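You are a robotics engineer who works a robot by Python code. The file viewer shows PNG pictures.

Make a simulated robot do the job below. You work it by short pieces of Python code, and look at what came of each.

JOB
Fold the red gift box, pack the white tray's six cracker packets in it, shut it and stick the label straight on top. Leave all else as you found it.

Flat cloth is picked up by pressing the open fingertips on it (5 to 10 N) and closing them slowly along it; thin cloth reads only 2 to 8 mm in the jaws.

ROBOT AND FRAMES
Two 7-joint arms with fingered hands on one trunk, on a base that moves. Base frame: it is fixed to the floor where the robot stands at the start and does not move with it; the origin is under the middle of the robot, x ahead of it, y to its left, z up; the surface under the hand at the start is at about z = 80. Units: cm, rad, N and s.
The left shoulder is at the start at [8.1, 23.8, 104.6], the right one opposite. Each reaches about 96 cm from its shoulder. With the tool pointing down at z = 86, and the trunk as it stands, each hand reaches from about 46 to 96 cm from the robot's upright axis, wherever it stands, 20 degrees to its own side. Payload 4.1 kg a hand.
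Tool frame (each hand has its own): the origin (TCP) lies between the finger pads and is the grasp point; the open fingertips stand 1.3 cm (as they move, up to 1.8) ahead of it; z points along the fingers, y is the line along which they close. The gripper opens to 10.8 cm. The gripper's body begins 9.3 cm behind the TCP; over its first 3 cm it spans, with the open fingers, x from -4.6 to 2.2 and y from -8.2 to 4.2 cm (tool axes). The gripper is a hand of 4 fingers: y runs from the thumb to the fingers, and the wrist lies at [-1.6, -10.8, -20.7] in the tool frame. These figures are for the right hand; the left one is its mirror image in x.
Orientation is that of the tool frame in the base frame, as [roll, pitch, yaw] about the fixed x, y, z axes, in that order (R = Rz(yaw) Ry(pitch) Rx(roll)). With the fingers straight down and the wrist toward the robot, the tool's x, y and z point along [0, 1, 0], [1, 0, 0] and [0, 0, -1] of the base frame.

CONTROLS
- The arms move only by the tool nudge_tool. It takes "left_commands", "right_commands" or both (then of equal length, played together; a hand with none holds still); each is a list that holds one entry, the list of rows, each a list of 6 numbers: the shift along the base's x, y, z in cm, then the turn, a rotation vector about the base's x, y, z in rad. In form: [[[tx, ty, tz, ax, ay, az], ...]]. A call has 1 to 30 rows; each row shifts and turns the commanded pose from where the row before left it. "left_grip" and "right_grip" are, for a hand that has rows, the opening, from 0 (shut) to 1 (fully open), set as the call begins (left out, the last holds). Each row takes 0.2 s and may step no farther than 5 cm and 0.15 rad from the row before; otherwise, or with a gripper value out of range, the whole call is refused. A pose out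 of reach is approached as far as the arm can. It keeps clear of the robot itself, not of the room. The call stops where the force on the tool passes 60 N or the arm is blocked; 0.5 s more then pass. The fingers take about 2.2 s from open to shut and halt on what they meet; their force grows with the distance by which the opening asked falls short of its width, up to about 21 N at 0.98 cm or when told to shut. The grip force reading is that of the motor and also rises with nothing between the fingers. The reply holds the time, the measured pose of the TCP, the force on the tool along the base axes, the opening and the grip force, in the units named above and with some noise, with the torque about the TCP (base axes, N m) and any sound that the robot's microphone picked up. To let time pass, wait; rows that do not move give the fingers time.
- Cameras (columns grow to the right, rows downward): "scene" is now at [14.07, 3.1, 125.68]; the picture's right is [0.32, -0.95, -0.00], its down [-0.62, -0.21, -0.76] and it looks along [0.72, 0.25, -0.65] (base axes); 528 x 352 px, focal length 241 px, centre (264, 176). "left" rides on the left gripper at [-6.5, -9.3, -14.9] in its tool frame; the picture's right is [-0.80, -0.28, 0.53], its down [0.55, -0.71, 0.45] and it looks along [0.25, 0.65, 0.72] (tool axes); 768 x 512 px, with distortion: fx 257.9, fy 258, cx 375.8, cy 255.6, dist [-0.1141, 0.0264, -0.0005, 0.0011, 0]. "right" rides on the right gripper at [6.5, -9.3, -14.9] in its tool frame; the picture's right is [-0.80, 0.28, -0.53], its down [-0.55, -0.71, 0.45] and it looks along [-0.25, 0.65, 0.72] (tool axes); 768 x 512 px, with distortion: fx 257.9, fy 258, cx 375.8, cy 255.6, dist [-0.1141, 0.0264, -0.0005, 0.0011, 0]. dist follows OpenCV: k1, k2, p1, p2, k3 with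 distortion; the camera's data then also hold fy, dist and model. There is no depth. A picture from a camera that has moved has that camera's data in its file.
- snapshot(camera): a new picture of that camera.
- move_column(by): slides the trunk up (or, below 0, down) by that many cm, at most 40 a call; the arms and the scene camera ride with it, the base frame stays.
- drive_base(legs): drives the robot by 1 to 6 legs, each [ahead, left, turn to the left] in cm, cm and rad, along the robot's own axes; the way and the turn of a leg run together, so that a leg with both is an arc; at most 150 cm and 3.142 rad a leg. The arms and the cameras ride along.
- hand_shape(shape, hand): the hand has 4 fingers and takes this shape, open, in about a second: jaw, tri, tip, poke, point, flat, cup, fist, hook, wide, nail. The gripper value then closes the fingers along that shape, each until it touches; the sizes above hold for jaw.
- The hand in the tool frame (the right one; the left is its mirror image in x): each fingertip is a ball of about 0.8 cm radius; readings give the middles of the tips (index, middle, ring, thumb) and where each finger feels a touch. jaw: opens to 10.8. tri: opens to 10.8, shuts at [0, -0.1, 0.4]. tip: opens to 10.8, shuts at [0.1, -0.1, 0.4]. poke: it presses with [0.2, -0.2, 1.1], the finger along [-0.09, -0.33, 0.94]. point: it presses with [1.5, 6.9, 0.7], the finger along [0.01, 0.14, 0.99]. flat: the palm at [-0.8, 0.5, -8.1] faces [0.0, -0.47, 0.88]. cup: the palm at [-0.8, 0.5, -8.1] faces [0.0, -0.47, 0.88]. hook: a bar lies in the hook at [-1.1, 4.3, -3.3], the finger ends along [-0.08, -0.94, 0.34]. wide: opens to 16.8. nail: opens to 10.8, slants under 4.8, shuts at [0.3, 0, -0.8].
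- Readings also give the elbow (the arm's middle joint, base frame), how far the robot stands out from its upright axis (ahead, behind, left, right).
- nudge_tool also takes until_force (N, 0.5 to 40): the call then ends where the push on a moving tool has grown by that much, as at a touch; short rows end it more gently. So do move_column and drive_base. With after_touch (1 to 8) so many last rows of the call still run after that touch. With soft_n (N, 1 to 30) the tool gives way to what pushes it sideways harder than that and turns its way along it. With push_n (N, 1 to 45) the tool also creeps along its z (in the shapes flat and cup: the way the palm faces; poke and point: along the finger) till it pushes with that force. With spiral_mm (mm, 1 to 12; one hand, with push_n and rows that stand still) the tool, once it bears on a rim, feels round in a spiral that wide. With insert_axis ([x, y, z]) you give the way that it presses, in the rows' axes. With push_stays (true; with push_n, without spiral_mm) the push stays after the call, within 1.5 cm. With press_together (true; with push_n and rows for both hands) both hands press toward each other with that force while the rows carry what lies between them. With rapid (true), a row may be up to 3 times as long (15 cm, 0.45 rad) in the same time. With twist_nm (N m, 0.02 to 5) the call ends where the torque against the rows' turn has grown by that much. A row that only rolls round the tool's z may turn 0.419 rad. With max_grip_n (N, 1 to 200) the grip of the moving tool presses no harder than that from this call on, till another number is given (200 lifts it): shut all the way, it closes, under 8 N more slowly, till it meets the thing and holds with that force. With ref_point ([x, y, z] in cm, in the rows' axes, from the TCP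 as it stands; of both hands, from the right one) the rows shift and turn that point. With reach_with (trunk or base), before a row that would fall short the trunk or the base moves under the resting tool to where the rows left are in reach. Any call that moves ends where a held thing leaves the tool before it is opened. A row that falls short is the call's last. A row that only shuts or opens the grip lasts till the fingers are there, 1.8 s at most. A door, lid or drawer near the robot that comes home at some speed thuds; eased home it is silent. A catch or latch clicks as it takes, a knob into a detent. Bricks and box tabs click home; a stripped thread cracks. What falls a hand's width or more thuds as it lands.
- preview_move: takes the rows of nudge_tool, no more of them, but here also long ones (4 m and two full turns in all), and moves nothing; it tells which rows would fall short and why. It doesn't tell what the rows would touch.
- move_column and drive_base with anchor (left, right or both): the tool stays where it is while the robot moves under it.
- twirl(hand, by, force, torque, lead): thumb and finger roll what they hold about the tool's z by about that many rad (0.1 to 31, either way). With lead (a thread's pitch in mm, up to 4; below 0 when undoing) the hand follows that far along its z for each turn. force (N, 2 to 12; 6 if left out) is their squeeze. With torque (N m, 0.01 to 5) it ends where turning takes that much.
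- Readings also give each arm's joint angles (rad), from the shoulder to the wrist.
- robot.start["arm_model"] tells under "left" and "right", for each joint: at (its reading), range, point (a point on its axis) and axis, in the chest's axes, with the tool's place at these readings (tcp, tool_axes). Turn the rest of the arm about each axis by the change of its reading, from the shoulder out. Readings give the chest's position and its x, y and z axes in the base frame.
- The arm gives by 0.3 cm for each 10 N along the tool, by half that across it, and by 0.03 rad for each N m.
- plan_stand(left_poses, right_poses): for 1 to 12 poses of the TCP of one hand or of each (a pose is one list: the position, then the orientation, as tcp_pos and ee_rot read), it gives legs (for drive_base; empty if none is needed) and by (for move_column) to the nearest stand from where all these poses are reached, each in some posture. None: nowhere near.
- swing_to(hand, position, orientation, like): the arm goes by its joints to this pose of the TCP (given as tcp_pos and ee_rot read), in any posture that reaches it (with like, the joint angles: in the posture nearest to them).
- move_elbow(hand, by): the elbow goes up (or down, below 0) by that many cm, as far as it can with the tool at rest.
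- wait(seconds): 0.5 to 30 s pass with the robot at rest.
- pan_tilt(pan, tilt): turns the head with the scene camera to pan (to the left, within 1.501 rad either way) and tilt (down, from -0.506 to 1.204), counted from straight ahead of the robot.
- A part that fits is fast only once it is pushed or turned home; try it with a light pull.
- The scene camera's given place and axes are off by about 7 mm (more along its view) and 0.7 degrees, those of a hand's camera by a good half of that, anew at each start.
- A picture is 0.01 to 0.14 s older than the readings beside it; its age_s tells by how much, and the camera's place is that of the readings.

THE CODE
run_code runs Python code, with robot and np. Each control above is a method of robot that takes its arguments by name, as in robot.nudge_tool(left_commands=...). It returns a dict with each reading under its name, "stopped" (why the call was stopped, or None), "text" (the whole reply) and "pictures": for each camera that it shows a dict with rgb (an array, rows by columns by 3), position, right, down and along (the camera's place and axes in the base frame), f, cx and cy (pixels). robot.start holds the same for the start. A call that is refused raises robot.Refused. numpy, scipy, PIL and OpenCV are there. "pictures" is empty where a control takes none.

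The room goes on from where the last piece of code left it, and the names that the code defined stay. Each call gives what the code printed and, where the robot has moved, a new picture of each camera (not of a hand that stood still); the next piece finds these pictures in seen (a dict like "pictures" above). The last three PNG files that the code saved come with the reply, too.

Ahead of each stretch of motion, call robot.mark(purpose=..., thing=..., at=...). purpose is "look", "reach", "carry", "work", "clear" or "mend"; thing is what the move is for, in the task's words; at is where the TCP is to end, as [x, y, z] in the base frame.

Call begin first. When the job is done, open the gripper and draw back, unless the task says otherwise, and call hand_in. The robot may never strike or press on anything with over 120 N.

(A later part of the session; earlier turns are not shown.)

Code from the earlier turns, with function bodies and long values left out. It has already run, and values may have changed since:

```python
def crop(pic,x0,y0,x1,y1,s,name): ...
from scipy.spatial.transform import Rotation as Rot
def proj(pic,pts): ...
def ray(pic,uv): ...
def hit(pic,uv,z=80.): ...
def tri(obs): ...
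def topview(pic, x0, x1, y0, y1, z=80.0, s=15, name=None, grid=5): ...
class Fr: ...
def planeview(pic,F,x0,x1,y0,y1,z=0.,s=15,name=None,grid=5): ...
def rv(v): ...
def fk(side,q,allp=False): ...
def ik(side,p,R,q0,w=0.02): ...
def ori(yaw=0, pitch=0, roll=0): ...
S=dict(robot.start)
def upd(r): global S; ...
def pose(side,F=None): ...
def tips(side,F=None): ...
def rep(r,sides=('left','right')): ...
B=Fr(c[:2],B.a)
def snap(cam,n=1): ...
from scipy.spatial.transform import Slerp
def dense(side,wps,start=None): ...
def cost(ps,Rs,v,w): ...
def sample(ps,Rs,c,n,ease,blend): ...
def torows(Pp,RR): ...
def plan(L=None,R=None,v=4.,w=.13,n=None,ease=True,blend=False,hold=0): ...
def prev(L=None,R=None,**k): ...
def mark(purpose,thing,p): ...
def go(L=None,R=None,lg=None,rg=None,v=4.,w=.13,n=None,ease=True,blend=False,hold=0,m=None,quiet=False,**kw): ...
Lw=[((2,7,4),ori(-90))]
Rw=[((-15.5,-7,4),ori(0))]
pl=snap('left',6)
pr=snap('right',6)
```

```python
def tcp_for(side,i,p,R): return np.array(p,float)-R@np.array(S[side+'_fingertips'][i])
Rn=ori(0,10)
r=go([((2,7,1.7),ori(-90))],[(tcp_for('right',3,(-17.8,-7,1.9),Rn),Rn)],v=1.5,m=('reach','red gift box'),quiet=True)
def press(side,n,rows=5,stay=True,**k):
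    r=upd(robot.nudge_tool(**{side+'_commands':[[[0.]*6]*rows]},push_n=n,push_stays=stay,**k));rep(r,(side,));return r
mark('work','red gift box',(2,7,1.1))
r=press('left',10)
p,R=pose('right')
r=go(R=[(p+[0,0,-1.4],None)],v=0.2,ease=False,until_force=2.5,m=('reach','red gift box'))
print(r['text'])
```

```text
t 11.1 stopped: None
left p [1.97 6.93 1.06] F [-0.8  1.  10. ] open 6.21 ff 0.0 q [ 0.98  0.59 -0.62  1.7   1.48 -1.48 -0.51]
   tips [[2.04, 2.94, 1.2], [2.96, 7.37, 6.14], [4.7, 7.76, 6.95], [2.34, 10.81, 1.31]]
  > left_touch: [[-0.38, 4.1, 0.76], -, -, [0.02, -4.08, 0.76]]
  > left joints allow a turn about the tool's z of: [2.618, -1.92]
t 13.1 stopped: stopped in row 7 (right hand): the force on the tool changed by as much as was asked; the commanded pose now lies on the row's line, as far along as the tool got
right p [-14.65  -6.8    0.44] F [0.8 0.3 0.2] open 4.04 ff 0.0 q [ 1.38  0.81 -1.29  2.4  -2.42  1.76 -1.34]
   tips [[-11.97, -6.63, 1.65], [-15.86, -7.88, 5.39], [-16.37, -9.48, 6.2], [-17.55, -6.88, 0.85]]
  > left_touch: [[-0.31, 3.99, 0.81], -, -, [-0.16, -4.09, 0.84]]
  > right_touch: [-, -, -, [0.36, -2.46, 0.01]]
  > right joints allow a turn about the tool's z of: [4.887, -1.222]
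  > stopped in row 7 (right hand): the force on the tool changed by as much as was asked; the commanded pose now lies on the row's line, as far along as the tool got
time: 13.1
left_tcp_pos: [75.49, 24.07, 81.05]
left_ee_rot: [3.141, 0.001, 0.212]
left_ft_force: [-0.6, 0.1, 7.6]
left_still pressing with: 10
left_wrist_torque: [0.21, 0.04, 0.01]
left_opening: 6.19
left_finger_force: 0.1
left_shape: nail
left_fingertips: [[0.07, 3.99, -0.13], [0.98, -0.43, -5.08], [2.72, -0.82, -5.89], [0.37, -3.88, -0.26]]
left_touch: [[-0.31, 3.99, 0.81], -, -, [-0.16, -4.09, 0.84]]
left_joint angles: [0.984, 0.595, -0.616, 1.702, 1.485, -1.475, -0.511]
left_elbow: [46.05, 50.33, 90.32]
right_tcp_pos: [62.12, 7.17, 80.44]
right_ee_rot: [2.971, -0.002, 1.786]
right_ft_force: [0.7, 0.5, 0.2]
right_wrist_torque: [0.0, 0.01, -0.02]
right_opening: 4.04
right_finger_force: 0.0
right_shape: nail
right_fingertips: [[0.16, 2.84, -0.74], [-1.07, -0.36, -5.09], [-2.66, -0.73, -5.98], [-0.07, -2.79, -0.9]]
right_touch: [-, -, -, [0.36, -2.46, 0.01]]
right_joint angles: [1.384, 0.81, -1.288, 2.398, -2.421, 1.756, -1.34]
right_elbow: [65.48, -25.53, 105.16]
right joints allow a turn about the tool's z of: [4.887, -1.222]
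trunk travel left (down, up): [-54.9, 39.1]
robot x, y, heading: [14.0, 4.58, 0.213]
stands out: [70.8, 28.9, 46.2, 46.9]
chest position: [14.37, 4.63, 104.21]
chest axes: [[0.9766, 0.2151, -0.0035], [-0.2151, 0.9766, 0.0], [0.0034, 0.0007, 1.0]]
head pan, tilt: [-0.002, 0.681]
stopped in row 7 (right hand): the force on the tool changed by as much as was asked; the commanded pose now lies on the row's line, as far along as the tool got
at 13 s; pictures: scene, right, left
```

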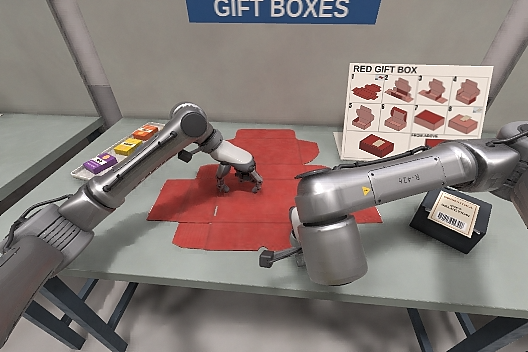

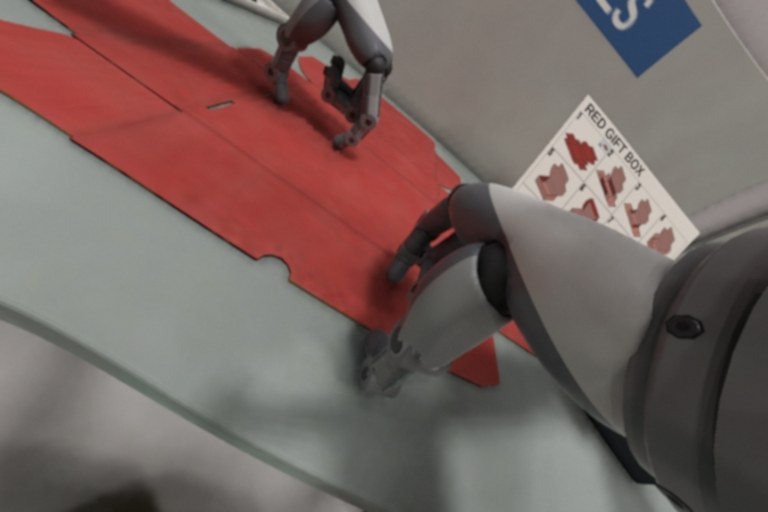

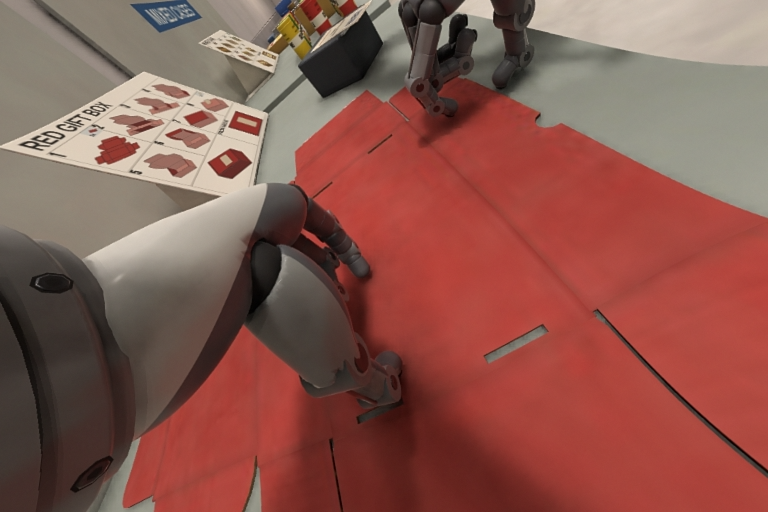

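```python
def touches(side):
    p,R=pose(side);t=S.get(side+'_touch')
    if not t: return None
    return [None if (x is None or isinstance(x,str)) else np.round(p+R@np.array(x),2).tolist() for x in t]
print(S['right_touch'],touches('right'))
p,R=pose('right')
r=go(R=[(p+[1.05,0,0],None)],v=0.2,ease=False,hold=2,push_n=2,m=('work','red gift box'))
print(touches('right'),S['right_fingertips'])
pl=snap('left',4);crop(pl,430,30,570,140,9,'a.png')
```

```text
[None, None, None, [0.36, -2.46, 0.01]] [None, None, None, [-17.07, -6.45, 0.01]]
t 15.2 stopped: None
right p [-13.89  -6.94   0.53] F [-3.3 -0.2  0.2] open 4.17 ff 0.1 q [ 1.39  0.82 -1.29  2.37 -2.41  1.73 -1.36]
   tips [[-11.21, -6.77, 1.73], [-15.09, -8.0, 5.49], [-15.59, -9.58, 6.31], [-17.06, -7.06, 0.81]]
  > left_touch: [[-0.46, 4.21, 0.89], -, -, [-0.06, -4.06, 0.88]]
  > right_touch: [-, -, -, [-0.52, -2.54, 0.0]]
  > right joints allow a turn about the tool's z of: [4.887, -1.222]
[None, None, None, [-16.39, -7.46, 0.11]] [[0.16, 2.84, -0.74], [-1.07, -0.36, -5.09], [-2.66, -0.73, -5.98], [-0.12, -3.08, -0.8]]
at 15 s; pictures: scene, right, a.png
```

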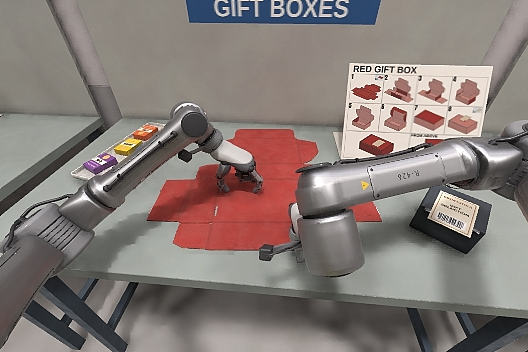

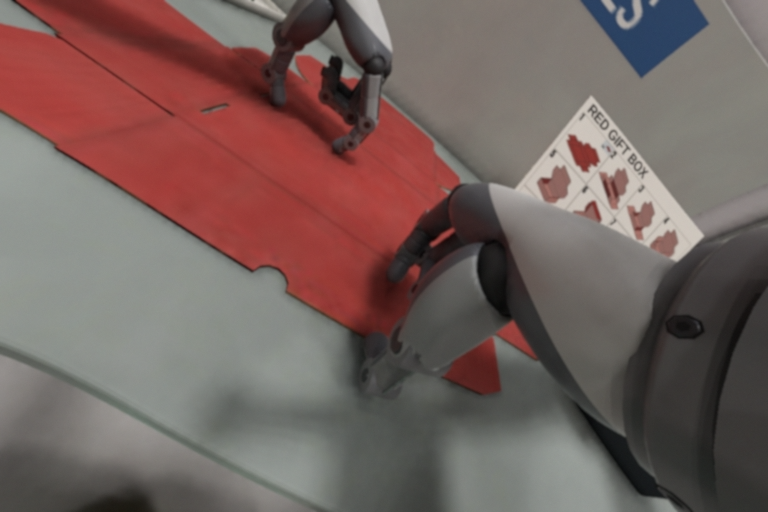

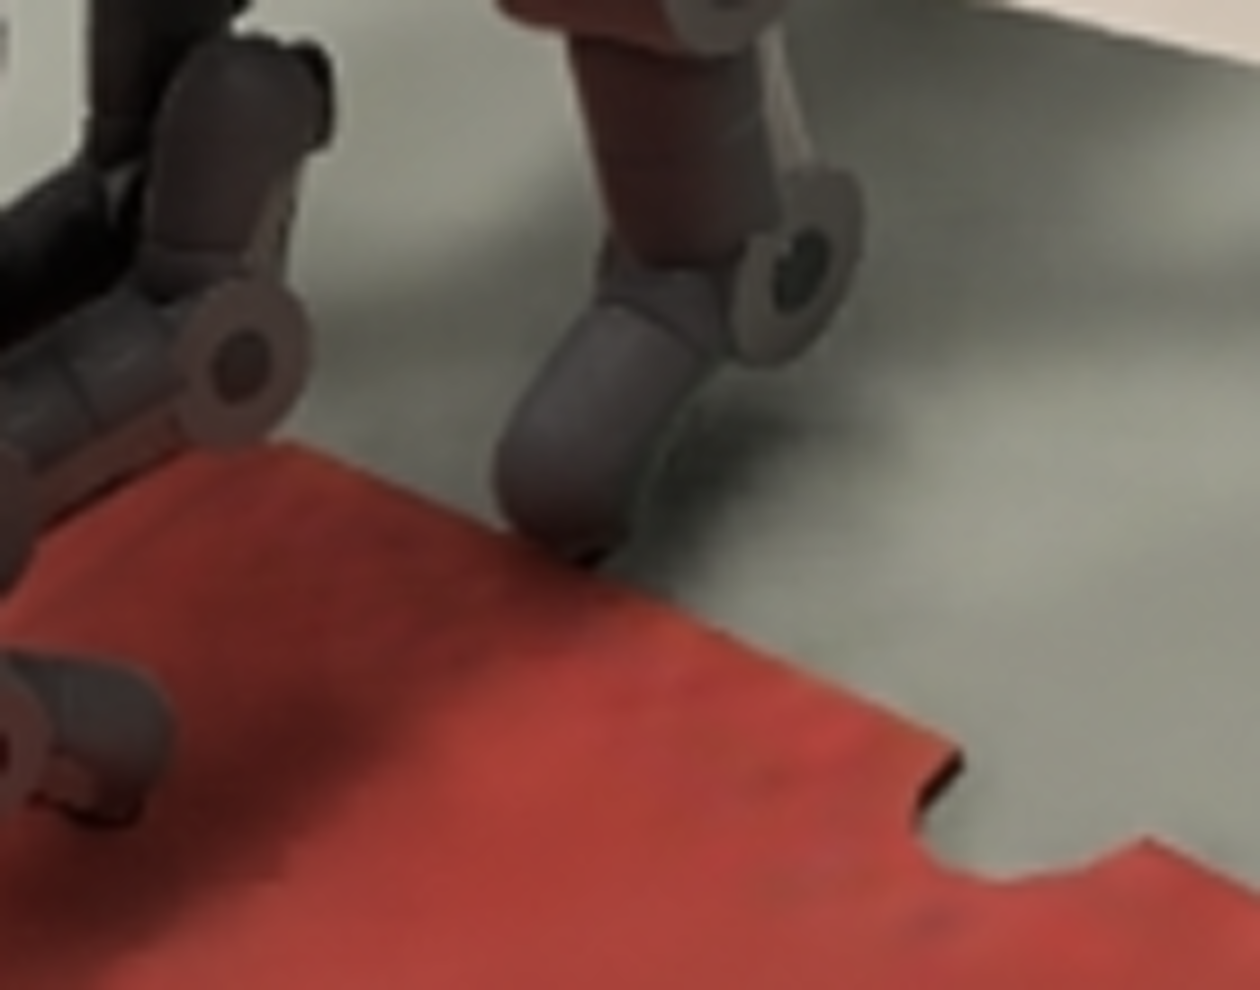

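```python
Rn=ori(-3,10,11)
t=tips('right')[3]
nail=t+[0.6,-0.3,-0.75]
p,R=pose('right')
loc=R.T@(nail-p)
pn=nail+[0.05,0,-0.25]-Rn@loc
r=go(R=[(pn,Rn)],w=0.05,hold=3,m=('work','red gift box'))
print(touches('right'),S['right_fingertips'])
pl=snap('left',4);crop(pl,430,30,570,140,9,'a.png')
```

```text
t 17.4 stopped: None
right p [-13.77  -7.05   0.52] F [-2.4  0.3  3.2] open 3.93 ff 0.1 q [ 1.3   0.91 -1.24  2.43 -2.5   1.62 -1.25]
   tips [[-11.11, -7.26, 1.77], [-15.13, -8.99, 5.16], [-15.74, -10.68, 5.65], [-16.66, -7.08, 0.9]]
  > left_touch: [[-0.34, 3.91, 0.91], -, -, [-0.01, -4.07, 0.88]]
  > right_touch: [-, -, -, [-0.43, -2.34, -0.15]]
  > right joints allow a turn about the tool's z of: [5.76, -2.967]
[None, None, None, [-16.11, -7.3, 0.17]] [[0.16, 2.84, -0.74], [-1.07, -0.36, -5.09], [-2.66, -0.73, -5.98], [-0.1, -2.77, -0.92]]
at 17 s; pictures: scene, right, a.png
```

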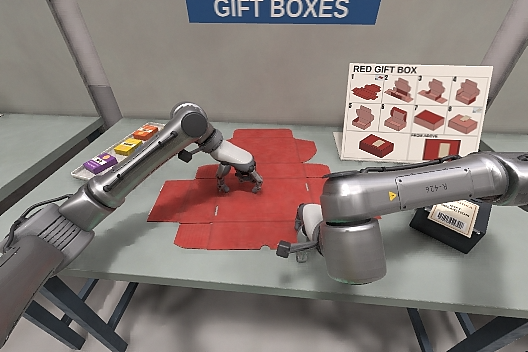

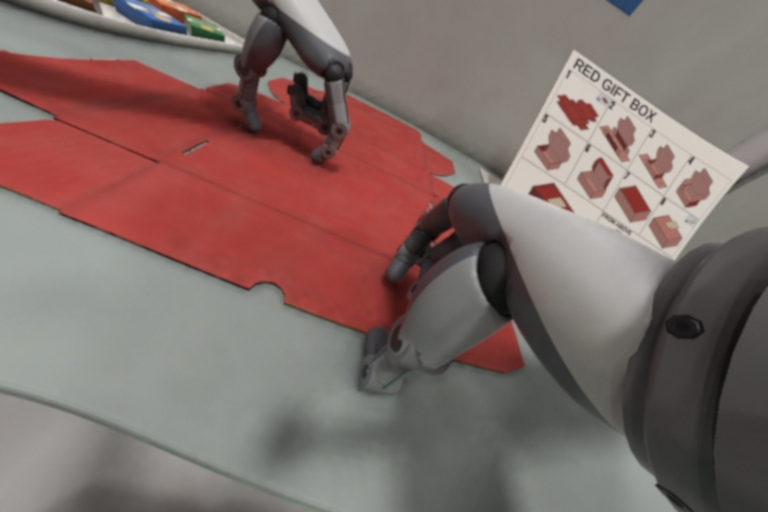

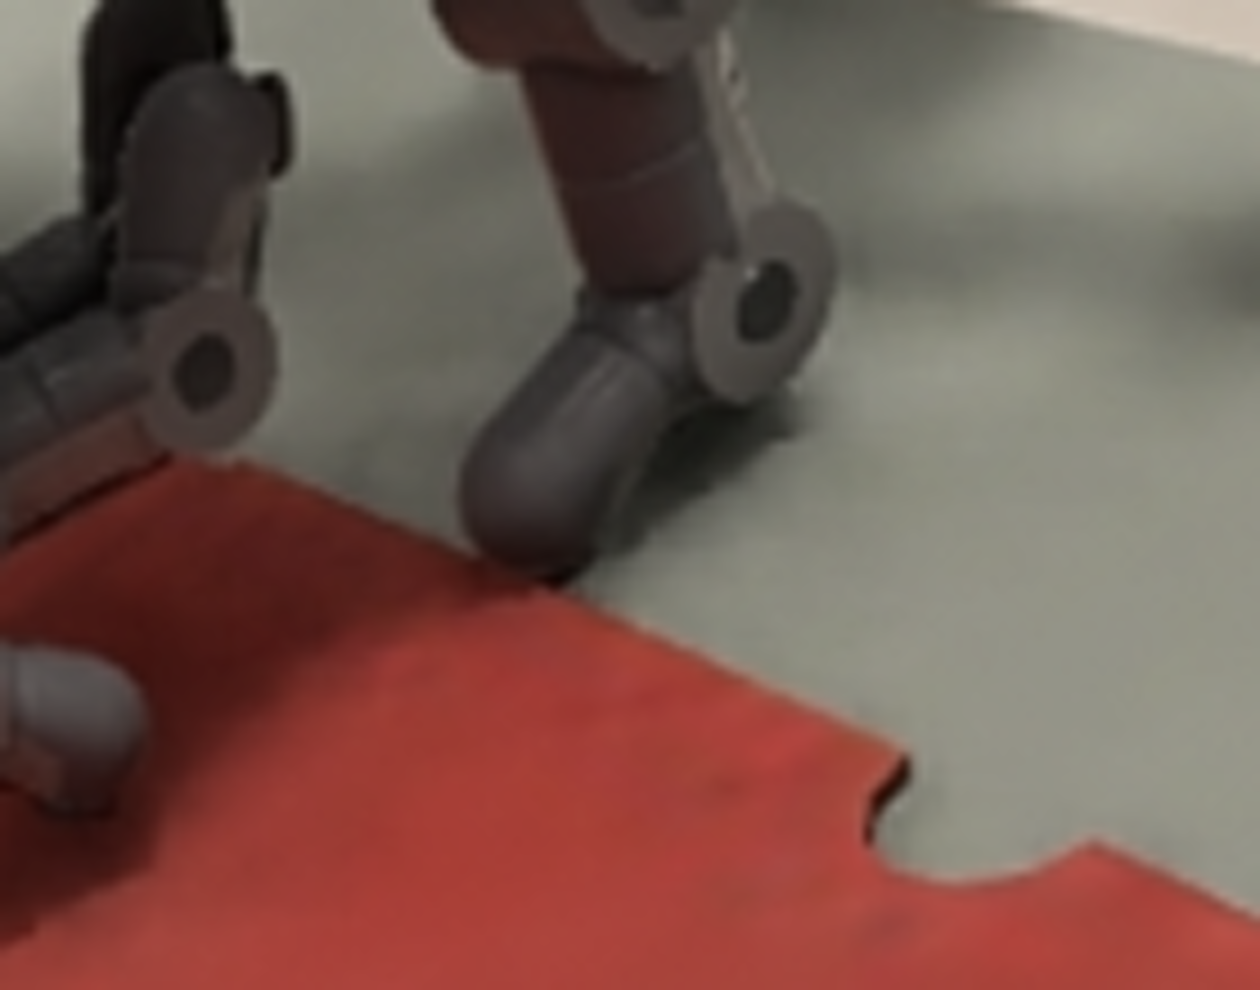

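```python
pr=snap('right',4)
planeview(pl,B,-20,15,-33,20,s=25,name='a.png',z=0.2)
planeview(pr,B,-20,15,-20,33,s=25,name='b.png',z=0.2)
crop(pr,320,290,440,410,9,'c.png')
```

```text
at 17 s; pictures: a.png, b.png, c.png
```

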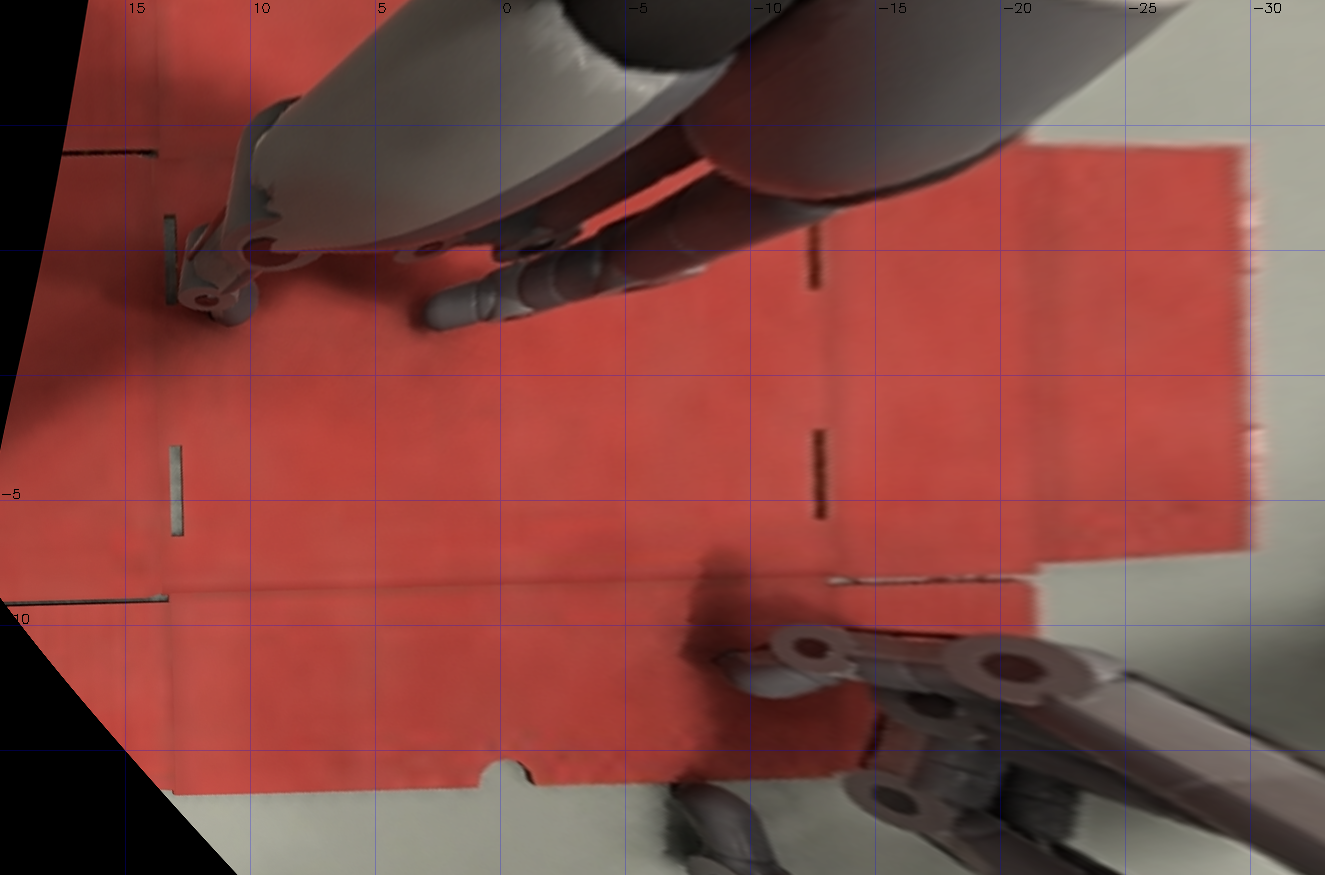

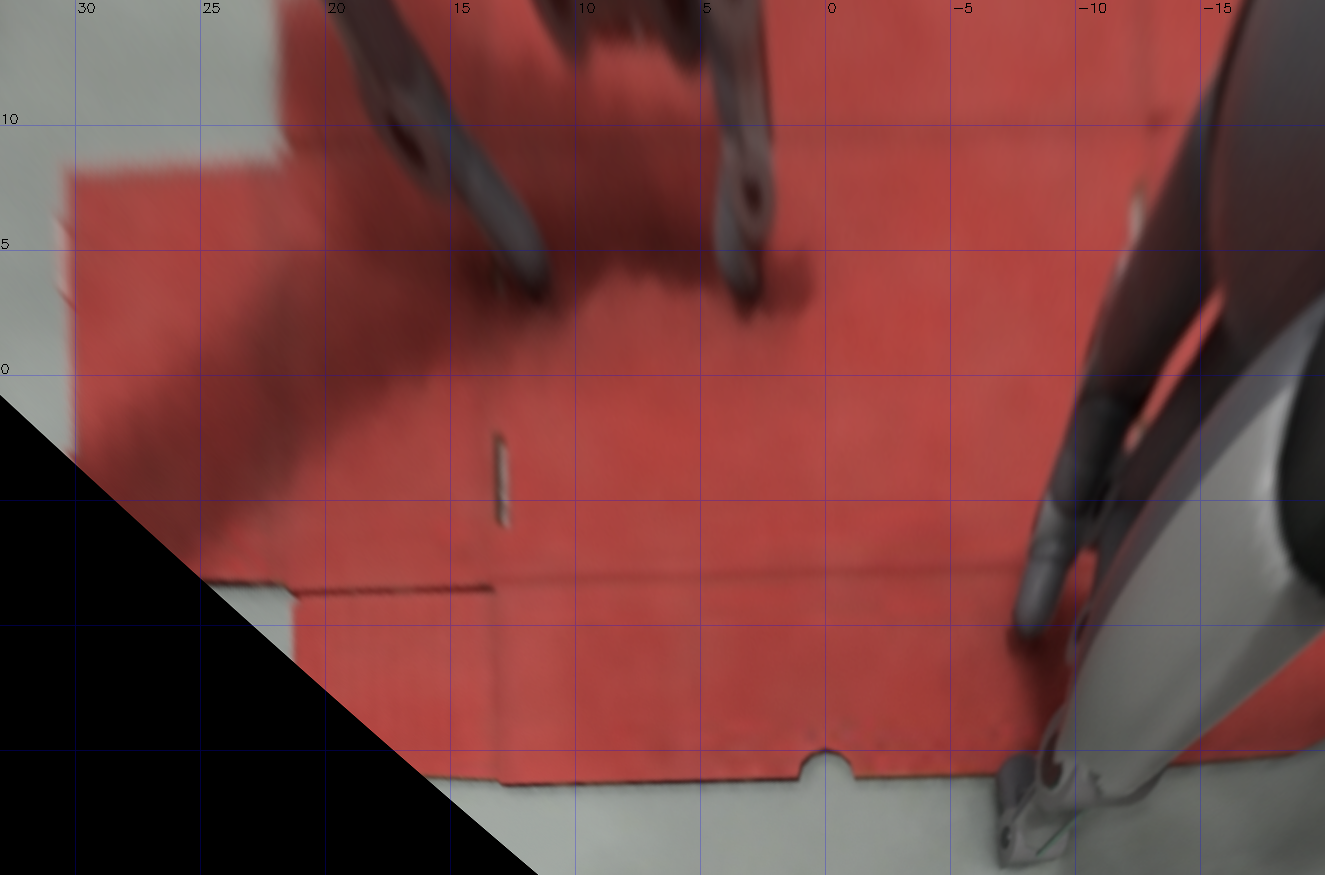

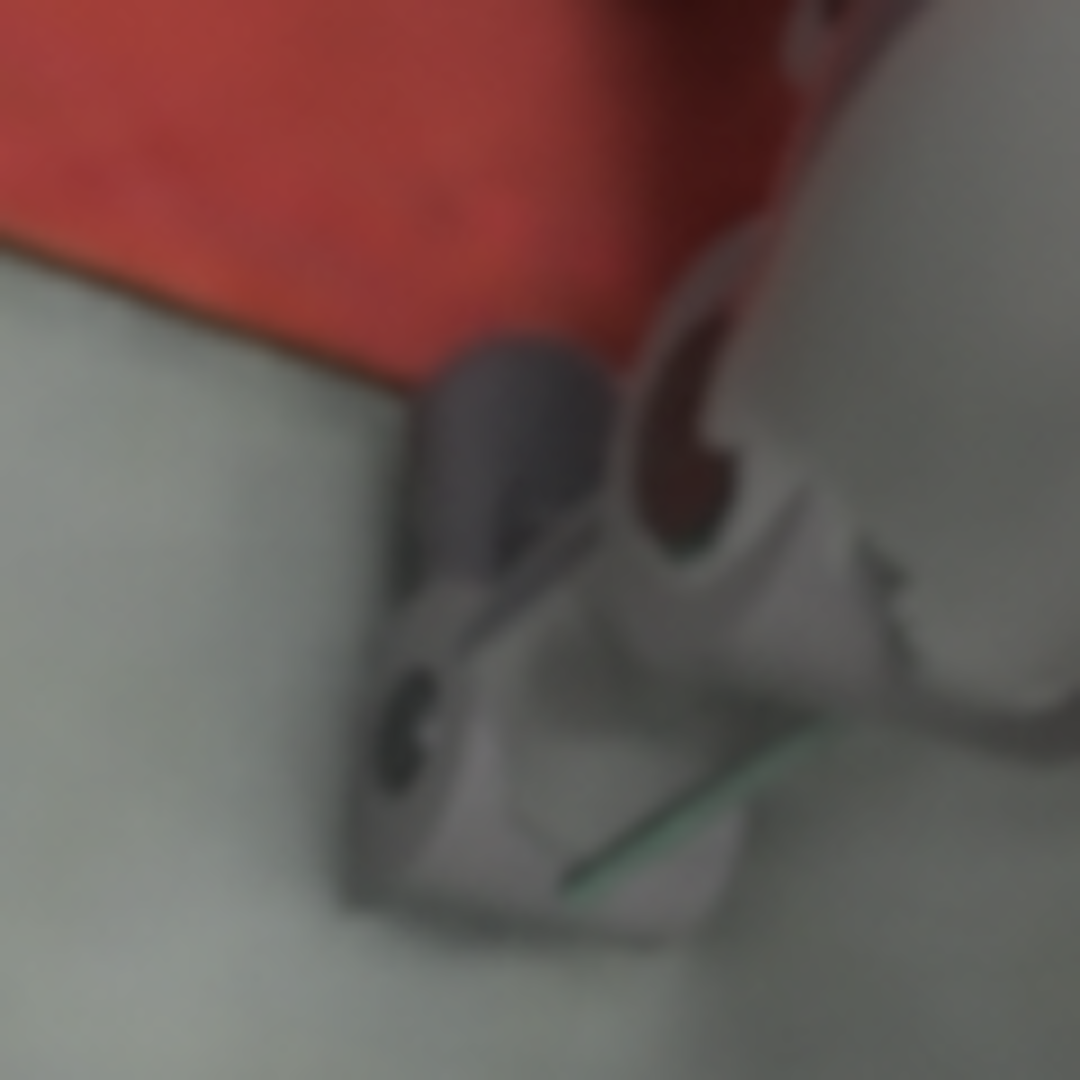

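```python
c=B.w([0.3,0.1,0]);B=Fr(c[:2],B.a+np.radians(1.3))
p,R=pose('right')
loc=np.array([-0.43,-2.46,-0.12])
n0=p+R@loc;print(n0, p+R@np.array([-0.43,-2.34,-0.15]))
xh=-8.5; r0=xh-(p+R@np.array([-0.43,-2.34,-0.15]))[0]-0.25
wp=[(np.array([xh-r0*np.cos(a),n0[1],0.1+r0*np.sin(a)])-R@loc,R) for a in np.radians([2,6,10,15,20,25])]
r=go(R=wp,v=0.5,hold=3,m=('work','red gift box'))
print(touches('right'),S['right_fingertips'])
pl=snap('left',4);crop(pl,430,0,570,140,8,'a.png')
```

```text
[-16.68732392  -7.01102395   0.11901857] [-16.57564371  -7.02884918   0.1691164 ]
t 19.8 stopped: None
right p [-13.12  -6.82   3.64] F [0.5 0.8 0.2] open 3.99 ff 0.0 q [ 1.36  0.94 -1.19  2.41 -2.4   1.61 -1.28]
   tips [[-10.47, -7.1, 4.9], [-14.54, -8.73, 8.28], [-15.19, -10.4, 8.76], [-16.06, -6.82, 3.91]]
  > left_touch: [[-0.29, 4.01, 0.91], -, -, [-0.05, -4.13, 0.89]]
  > right joints allow a turn about the tool's z of: [4.887, -1.222]
[None, None, None, [-15.46, -7.02, 3.28]] [[0.16, 2.84, -0.74], [-1.07, -0.36, -5.09], [-2.66, -0.73, -5.98], [-0.15, -2.83, -0.84]]
at 20 s; pictures: scene, right, a.png
```

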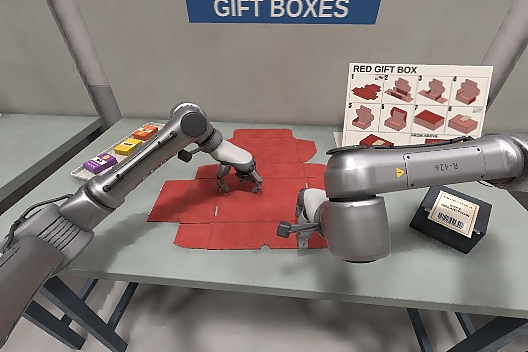

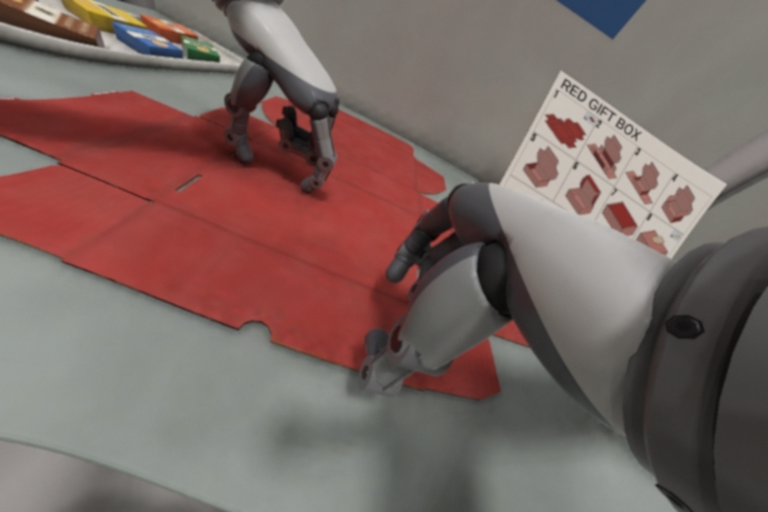

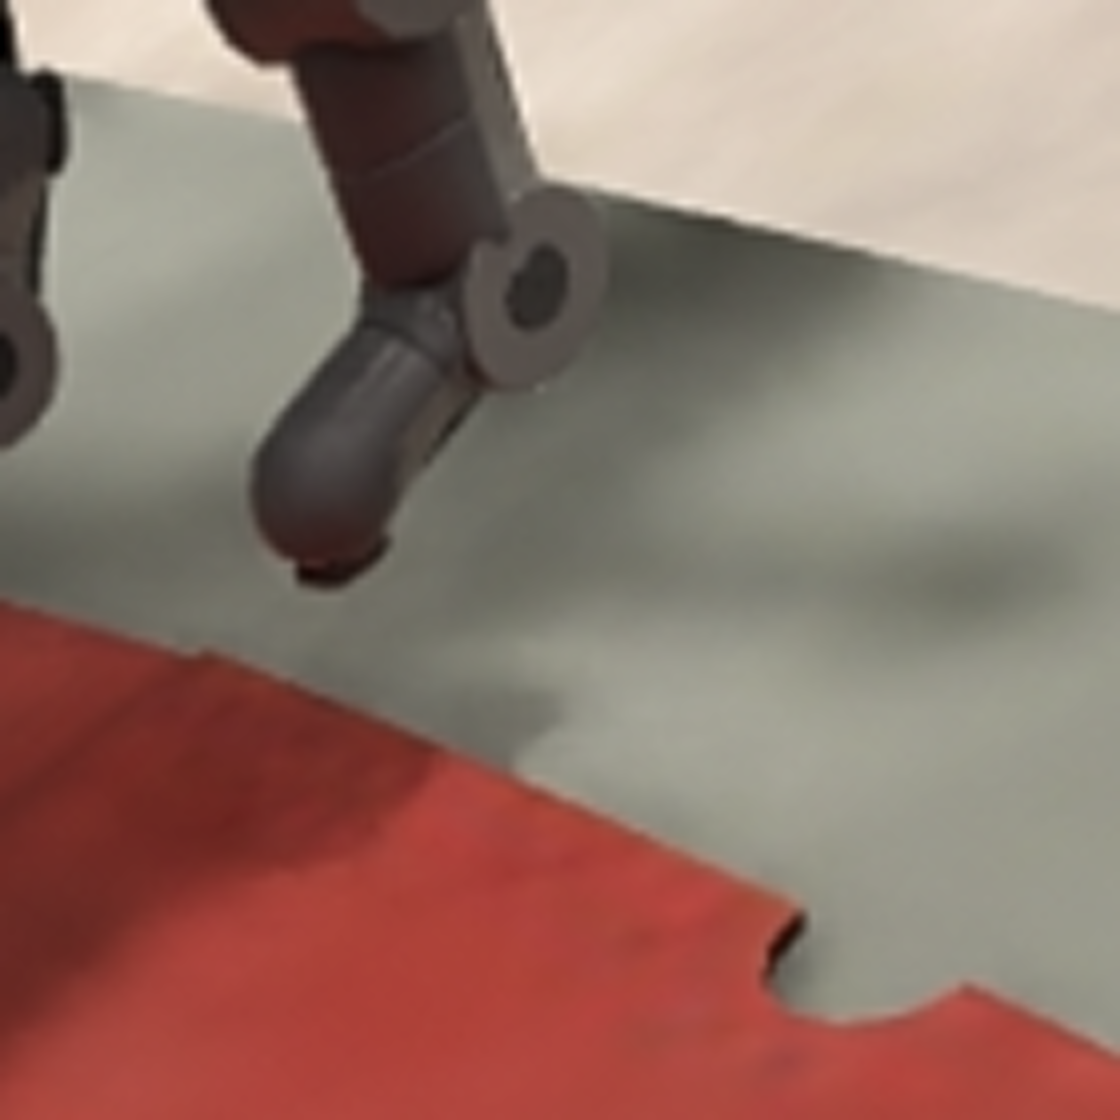

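```python
def upd(r):
    for k in ('left_touch','right_touch'): S.pop(k,None)
    S.update({k:v for k,v in r.items() if k!='pictures'})
    return r
def rep(r,sides=('left','right')):
    print('t',r.get('time'),'stopped:',r.get('stopped'))
    for s in sides:
        p,R=pose(s)
        print(s,'p',np.round(p,2),'F',np.round(B.R.T@np.array(S[s+'_ft_force']),1),'T',np.round(B.R.T@np.array(S[s+'_wrist_torque']),2),'open',S[s+'_opening'],'ff',S[s+'_finger_force'],'q',np.round(S[s+'_joint angles'],2))
        print('   tips',np.round(tips(s),2).tolist(),'touch',touches(s))
    known=('time','left_','right_','trunk','robot x','stands out','chest','head pan','left joints','right joints','stopped in')
    for l in r['text'].split('\n'):
        if not l.startswith(known): print('  >',l)
Rn=ori(0,12,8)
Rw=[(tcp_for('right',3,(-17.6,0,2.6),Rn),Rn),(tcp_for('right',3,(-17.6,3.2,1.25),Rn),Rn)]
prev(R=Rw,v=2)
mark('mend','red gift box',(2,7,1.0))
r=press('left',22,rows=4)
r=go(R=Rw,v=2,blend=True,m=('mend','red gift box'),quiet=True)
p,R=pose('right')
r=go(R=[(p+[0,0,-0.8],None)],v=0.15,ease=False,until_force=2.0)
```

```text
7 rows: every row is in reach
right fingertips at the last pose, as now bent (base frame): [[62.8, 17.4, 82.4], [59.3, 15.0, 85.8], [59.2, 13.1, 86.4], [57.5, 16.1, 81.4]]
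t 20.8 stopped: None
left p [1.81 6.82 1.07] F [-2.   1.3 21.2] T [ 0.3   0.04 -0.17] open 6.19 ff 0.0 q [ 0.98  0.59 -0.62  1.7   1.48 -1.48 -0.52]
   tips [[1.74, 2.91, 1.2], [2.79, 7.23, 6.15], [4.54, 7.57, 6.96], [2.24, 10.8, 1.33]] touch [[1.47, 2.69, 0.24], None, None, [1.83, 10.74, 0.26]]
t 25.1 stopped: stopped in row 6 (right hand): the force on the tool changed by as much as was asked; the commanded pose now lies on the row's line, as far along as the tool got
right p [-14.62   3.39   0.56] F [-0.1 -0.5  2. ] T [-0.02  0.06  0.04] open 3.94 ff 0.1 q [ 1.44  0.58 -1.32  2.26 -2.49  1.74 -1.19]
   tips [[-11.99, 3.35, 1.87], [-16.01, 1.65, 5.27], [-16.56, -0.03, 5.84], [-17.56, 3.23, 0.79]] touch [None, None, None, [-17.55, 3.28, 0.06]]
at 25 s; pictures: scene, right
```

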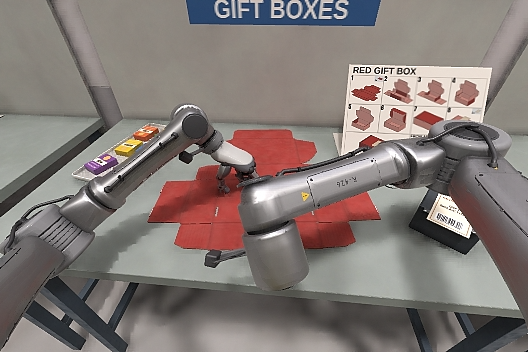

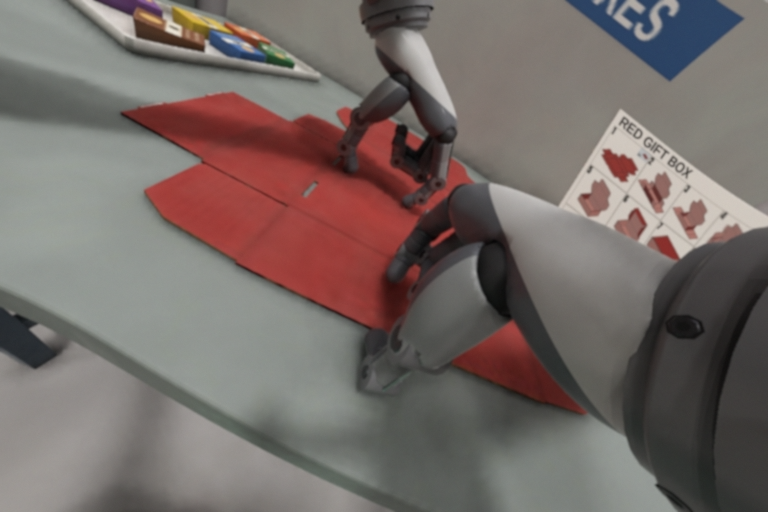

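```python
Rn=ori(0,7,8)
t=tips('right')[3]
r=go(R=[(tcp_for('right',3,t+[0.3,0,-0.05],Rn),Rn)],w=0.05,m=('work','red gift box'))
p,R=pose('right')
r=go(R=[(p+[1.3,0,0],None)],v=0.15,ease=False,until_force=7)
print(S['right_fingertips'],S.get('right_touch'))
pl=snap('left',4);crop(pl,520,20,700,180,7,'a.png')
```

```text
t 26.0 stopped: None
right p [-14.21   3.41   0.31] F [-1.1  0.2  1.5] T [-0.02  0.08  0.01] open 4.11 ff 0.0 q [ 1.43  0.61 -1.3   2.22 -2.41  1.66 -1.25]
   tips [[-11.49, 3.42, 1.42], [-15.22, 1.65, 5.11], [-15.7, -0.04, 5.72], [-17.15, 3.3, 0.75]] touch [None, None, None, [-16.66, 2.86, 0.03]]
t 28.1 stopped: stopped in row 8 (right hand): the force on the tool changed by as much as was asked; the commanded pose now lies on the row's line, as far along as the tool got
right p [-13.76   3.36   0.28] F [-6.  -0.   2.5] T [ 0.01  0.08 -0.03] open 4.16 ff 0.1 q [ 1.43  0.62 -1.3   2.2  -2.4   1.64 -1.26]
   tips [[-11.03, 3.37, 1.37], [-14.73, 1.61, 5.09], [-15.21, -0.08, 5.7], [-16.83, 3.19, 0.88]] touch [None, None, None, [-16.32, 2.88, -0.01]]
[[0.16, 2.84, -0.74], [-1.07, -0.36, -5.09], [-2.66, -0.73, -5.98], [-0.09, -2.97, -0.98]] [None, None, None, [-0.52, -2.57, -0.09]]
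at 28 s; pictures: scene, right, a.png
```

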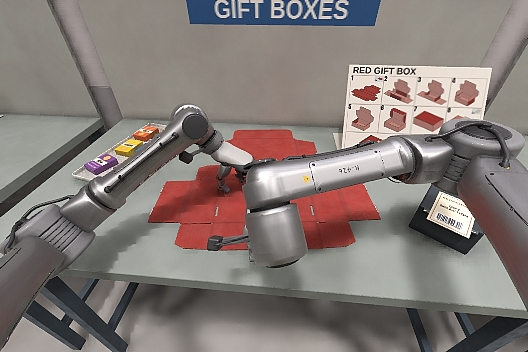

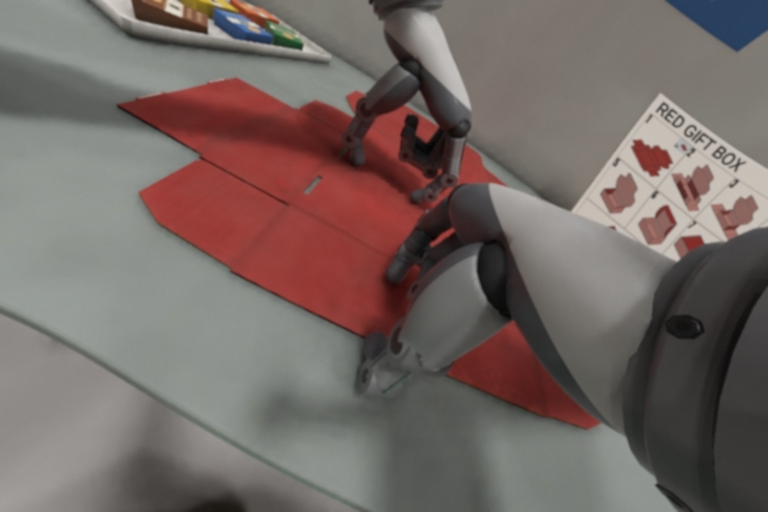

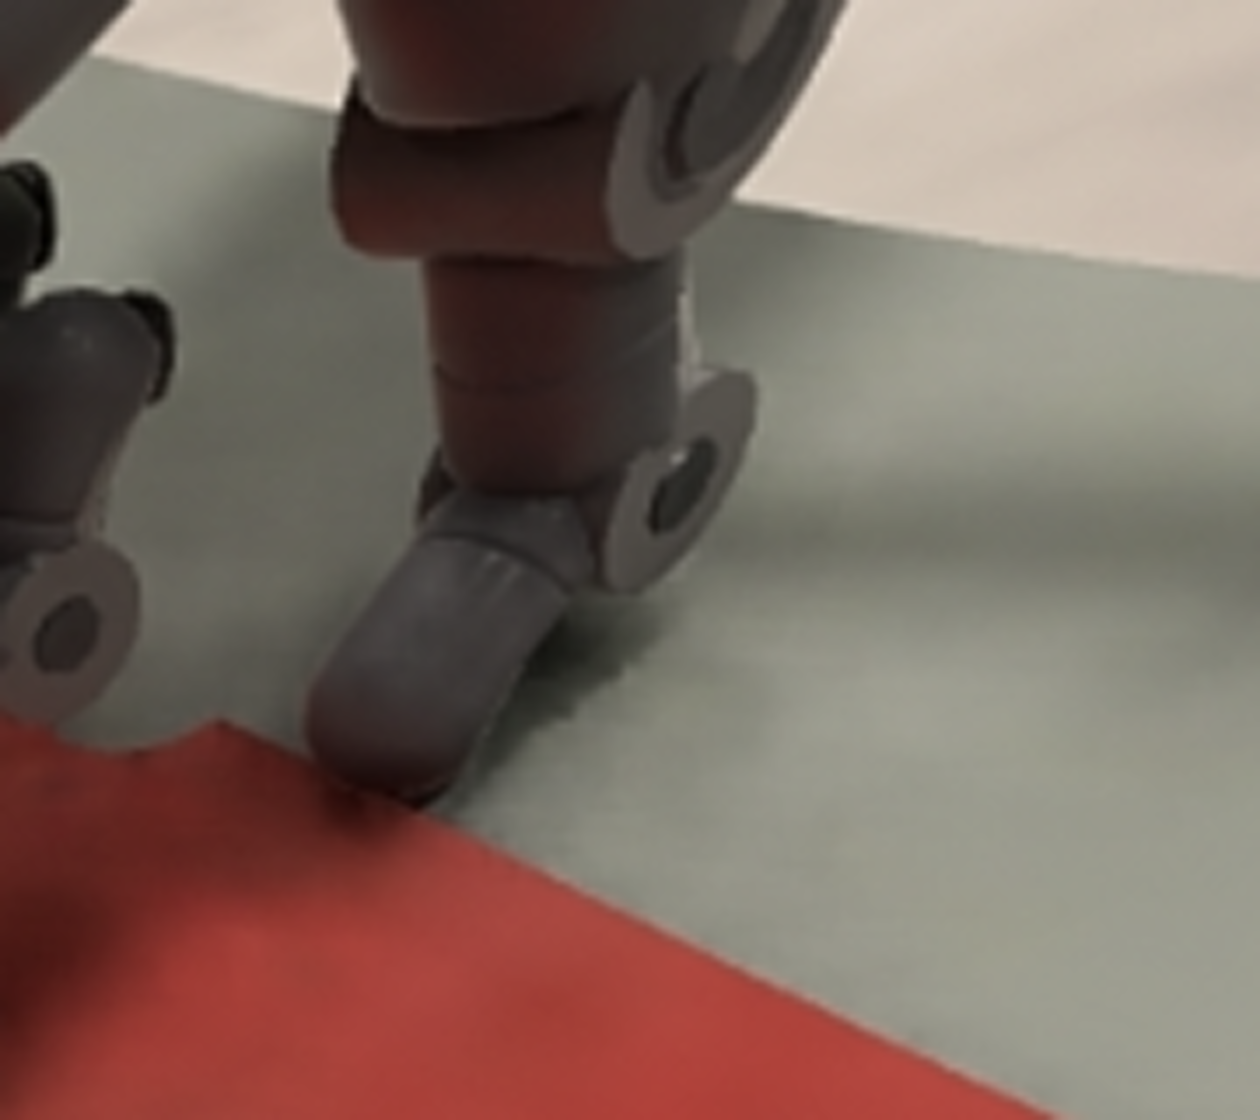

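```python
p,R=pose('right')
loc=np.array([-0.52,-2.57,-0.09]);n0=p+R@loc;r0=8.0;xh=n0[0]+r0
wp=[(np.array([xh-(r0-0.2)*np.cos(a),n0[1],n0[2]+r0*np.sin(a)])-R@loc,R) for a in np.radians([1.5,4,7,10])]
r=go(R=wp,v=0.25,hold=3,m=('work','red gift box'))
print(S['right_fingertips'],S.get('right_touch'))
pl=snap('left',4);crop(pl,520,20,700,180,7,'a.png')
```

```text
t 30.6 stopped: None
right p [-13.54   3.44   1.53] F [-11.6  -1.6  -0.8] T [0.02 0.01 0.04] open 4.06 ff 0.0 q [ 1.45  0.63 -1.28  2.2  -2.38  1.65 -1.27]
   tips [[-10.81, 3.46, 2.63], [-14.52, 1.7, 6.35], [-14.99, 0.01, 6.96], [-16.47, 3.29, 2.03]] touch [None, None, None, [-15.89, 3.28, 1.4]]
[[0.16, 2.84, -0.74], [-1.07, -0.36, -5.09], [-2.66, -0.73, -5.98], [-0.06, -2.84, -0.87]] [None, None, None, [-0.16, -2.35, -0.18]]
at 31 s; pictures: scene, right, a.png
```

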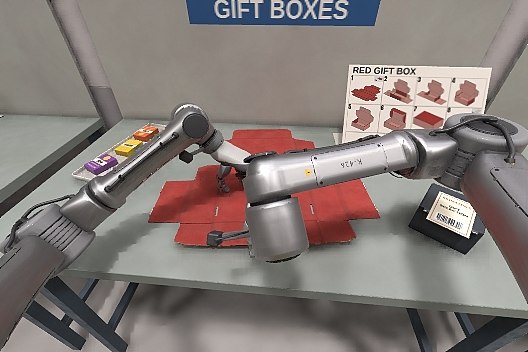

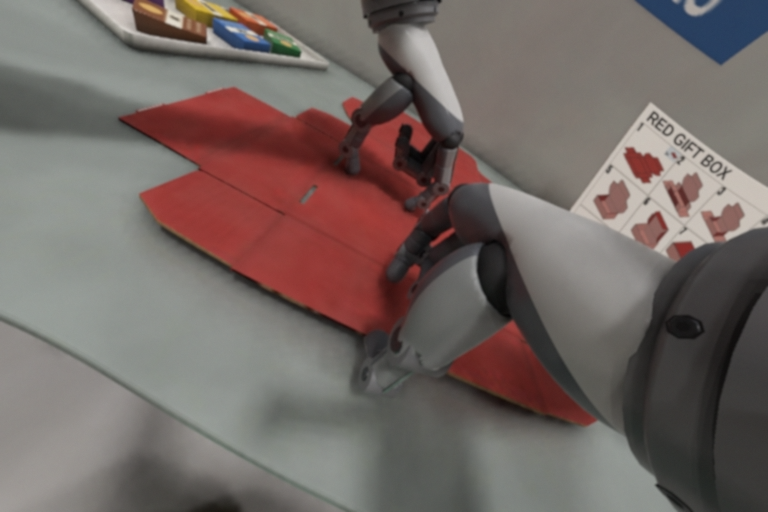

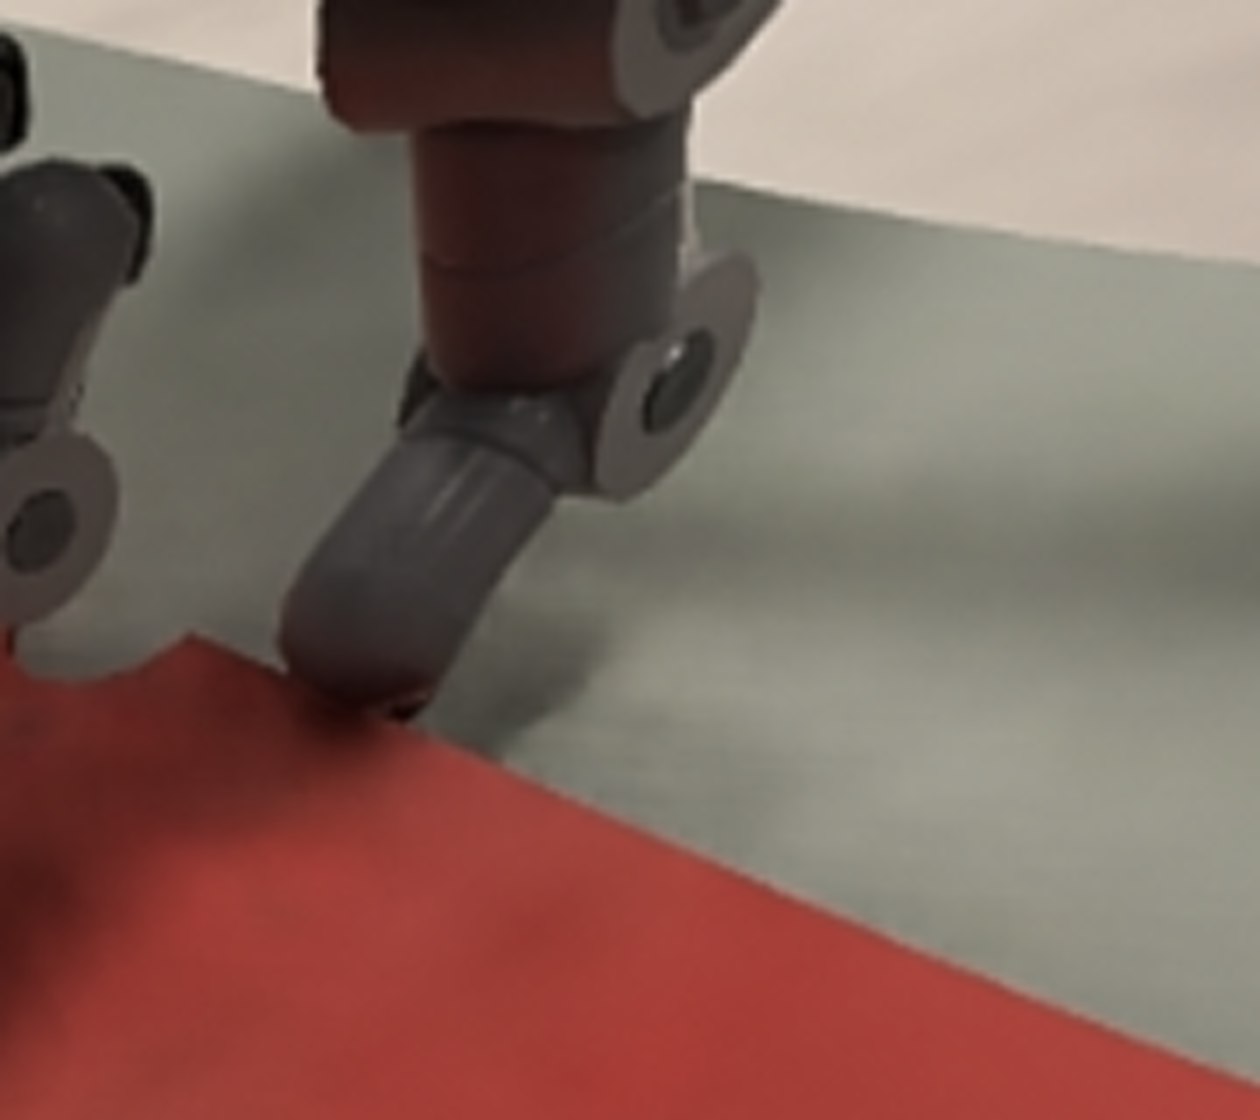

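```python
def force(side): return B.R.T@np.array(S[side+'_ft_force'])
def arc_lift(side,H,e,loc,angles,Fn=10.,k=30.,v=1.0,step=5):
    # H: a point of the crease; e: unit vector from the crease to the flat flap's edge; the nail point loc (tool frame) rides on the arc
    H=np.array(H,float);e=np.array(e,float);z=np.array([0,0,1.])
    for a1 in angles:
        p,R=pose(side);n=p+R@loc;d=n-H;u,h=d@e,d@z;lat=d-u*e-h*z
        a0=np.arctan2(h,u);r0=np.hypot(u,h)
        rad=np.cos(a0)*e+np.sin(a0)*z;tan=-np.sin(a0)*e+np.cos(a0)*z
        F=force(side);N=F@rad
        print('angle %.1f r %.2f N %.1f Ft %.1f'%(np.degrees(a0),r0,N,-F@tan))
        if N<2.5: print('lost the edge');return False
        dr=np.clip((N-Fn)/k,-.25,.25)
        m=max(2,int(abs(a1-np.degrees(a0))/step))
        wp=[(H+lat+(r0+dr*min(1,2*(i+1)/m))*(np.cos(a)*e+np.sin(a)*z)-R@loc,R) for i,a in enumerate(np.linspace(a0,np.radians(a1),m+1)[1:])]
        r=go(**{side[0].upper():wp},v=v,quiet=True,m=('work','red gift box',side))
        if r['stopped']: rep(r,(side,));return False
    rep(r,(side,));return True
loc=np.array([-0.16,-2.35,-0.18])
ok=arc_lift('right',(-8.1,3.3,0.1),(-1,0,0),loc,[25,45,65],v=0.7)
pl=snap('left',4);crop(pl,480,0,768,260,4,'a.png')
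```

```text
angle 9.4 r 7.90 N 11.3 Ft 2.7
angle 24.4 r 8.07 N 8.7 Ft 5.9
angle 47.2 r 7.96 N 4.8 Ft 3.4
t 35.0 stopped: None
right p [-8.99  3.41  7.38] F [-5.4 -0.6  3. ] T [-0.03  0.11 -0.02] open 3.97 ff 0.0 q [ 1.53  0.69 -1.2   2.08 -2.25  1.57 -1.42]
   tips [[-6.27, 3.43, 8.48], [-9.98, 1.66, 12.19], [-10.45, -0.03, 12.8], [-11.8, 3.21, 7.93]] touch [None, None, None, [-11.28, 2.99, 7.22]]
at 35 s; pictures: scene, right, a.png
```

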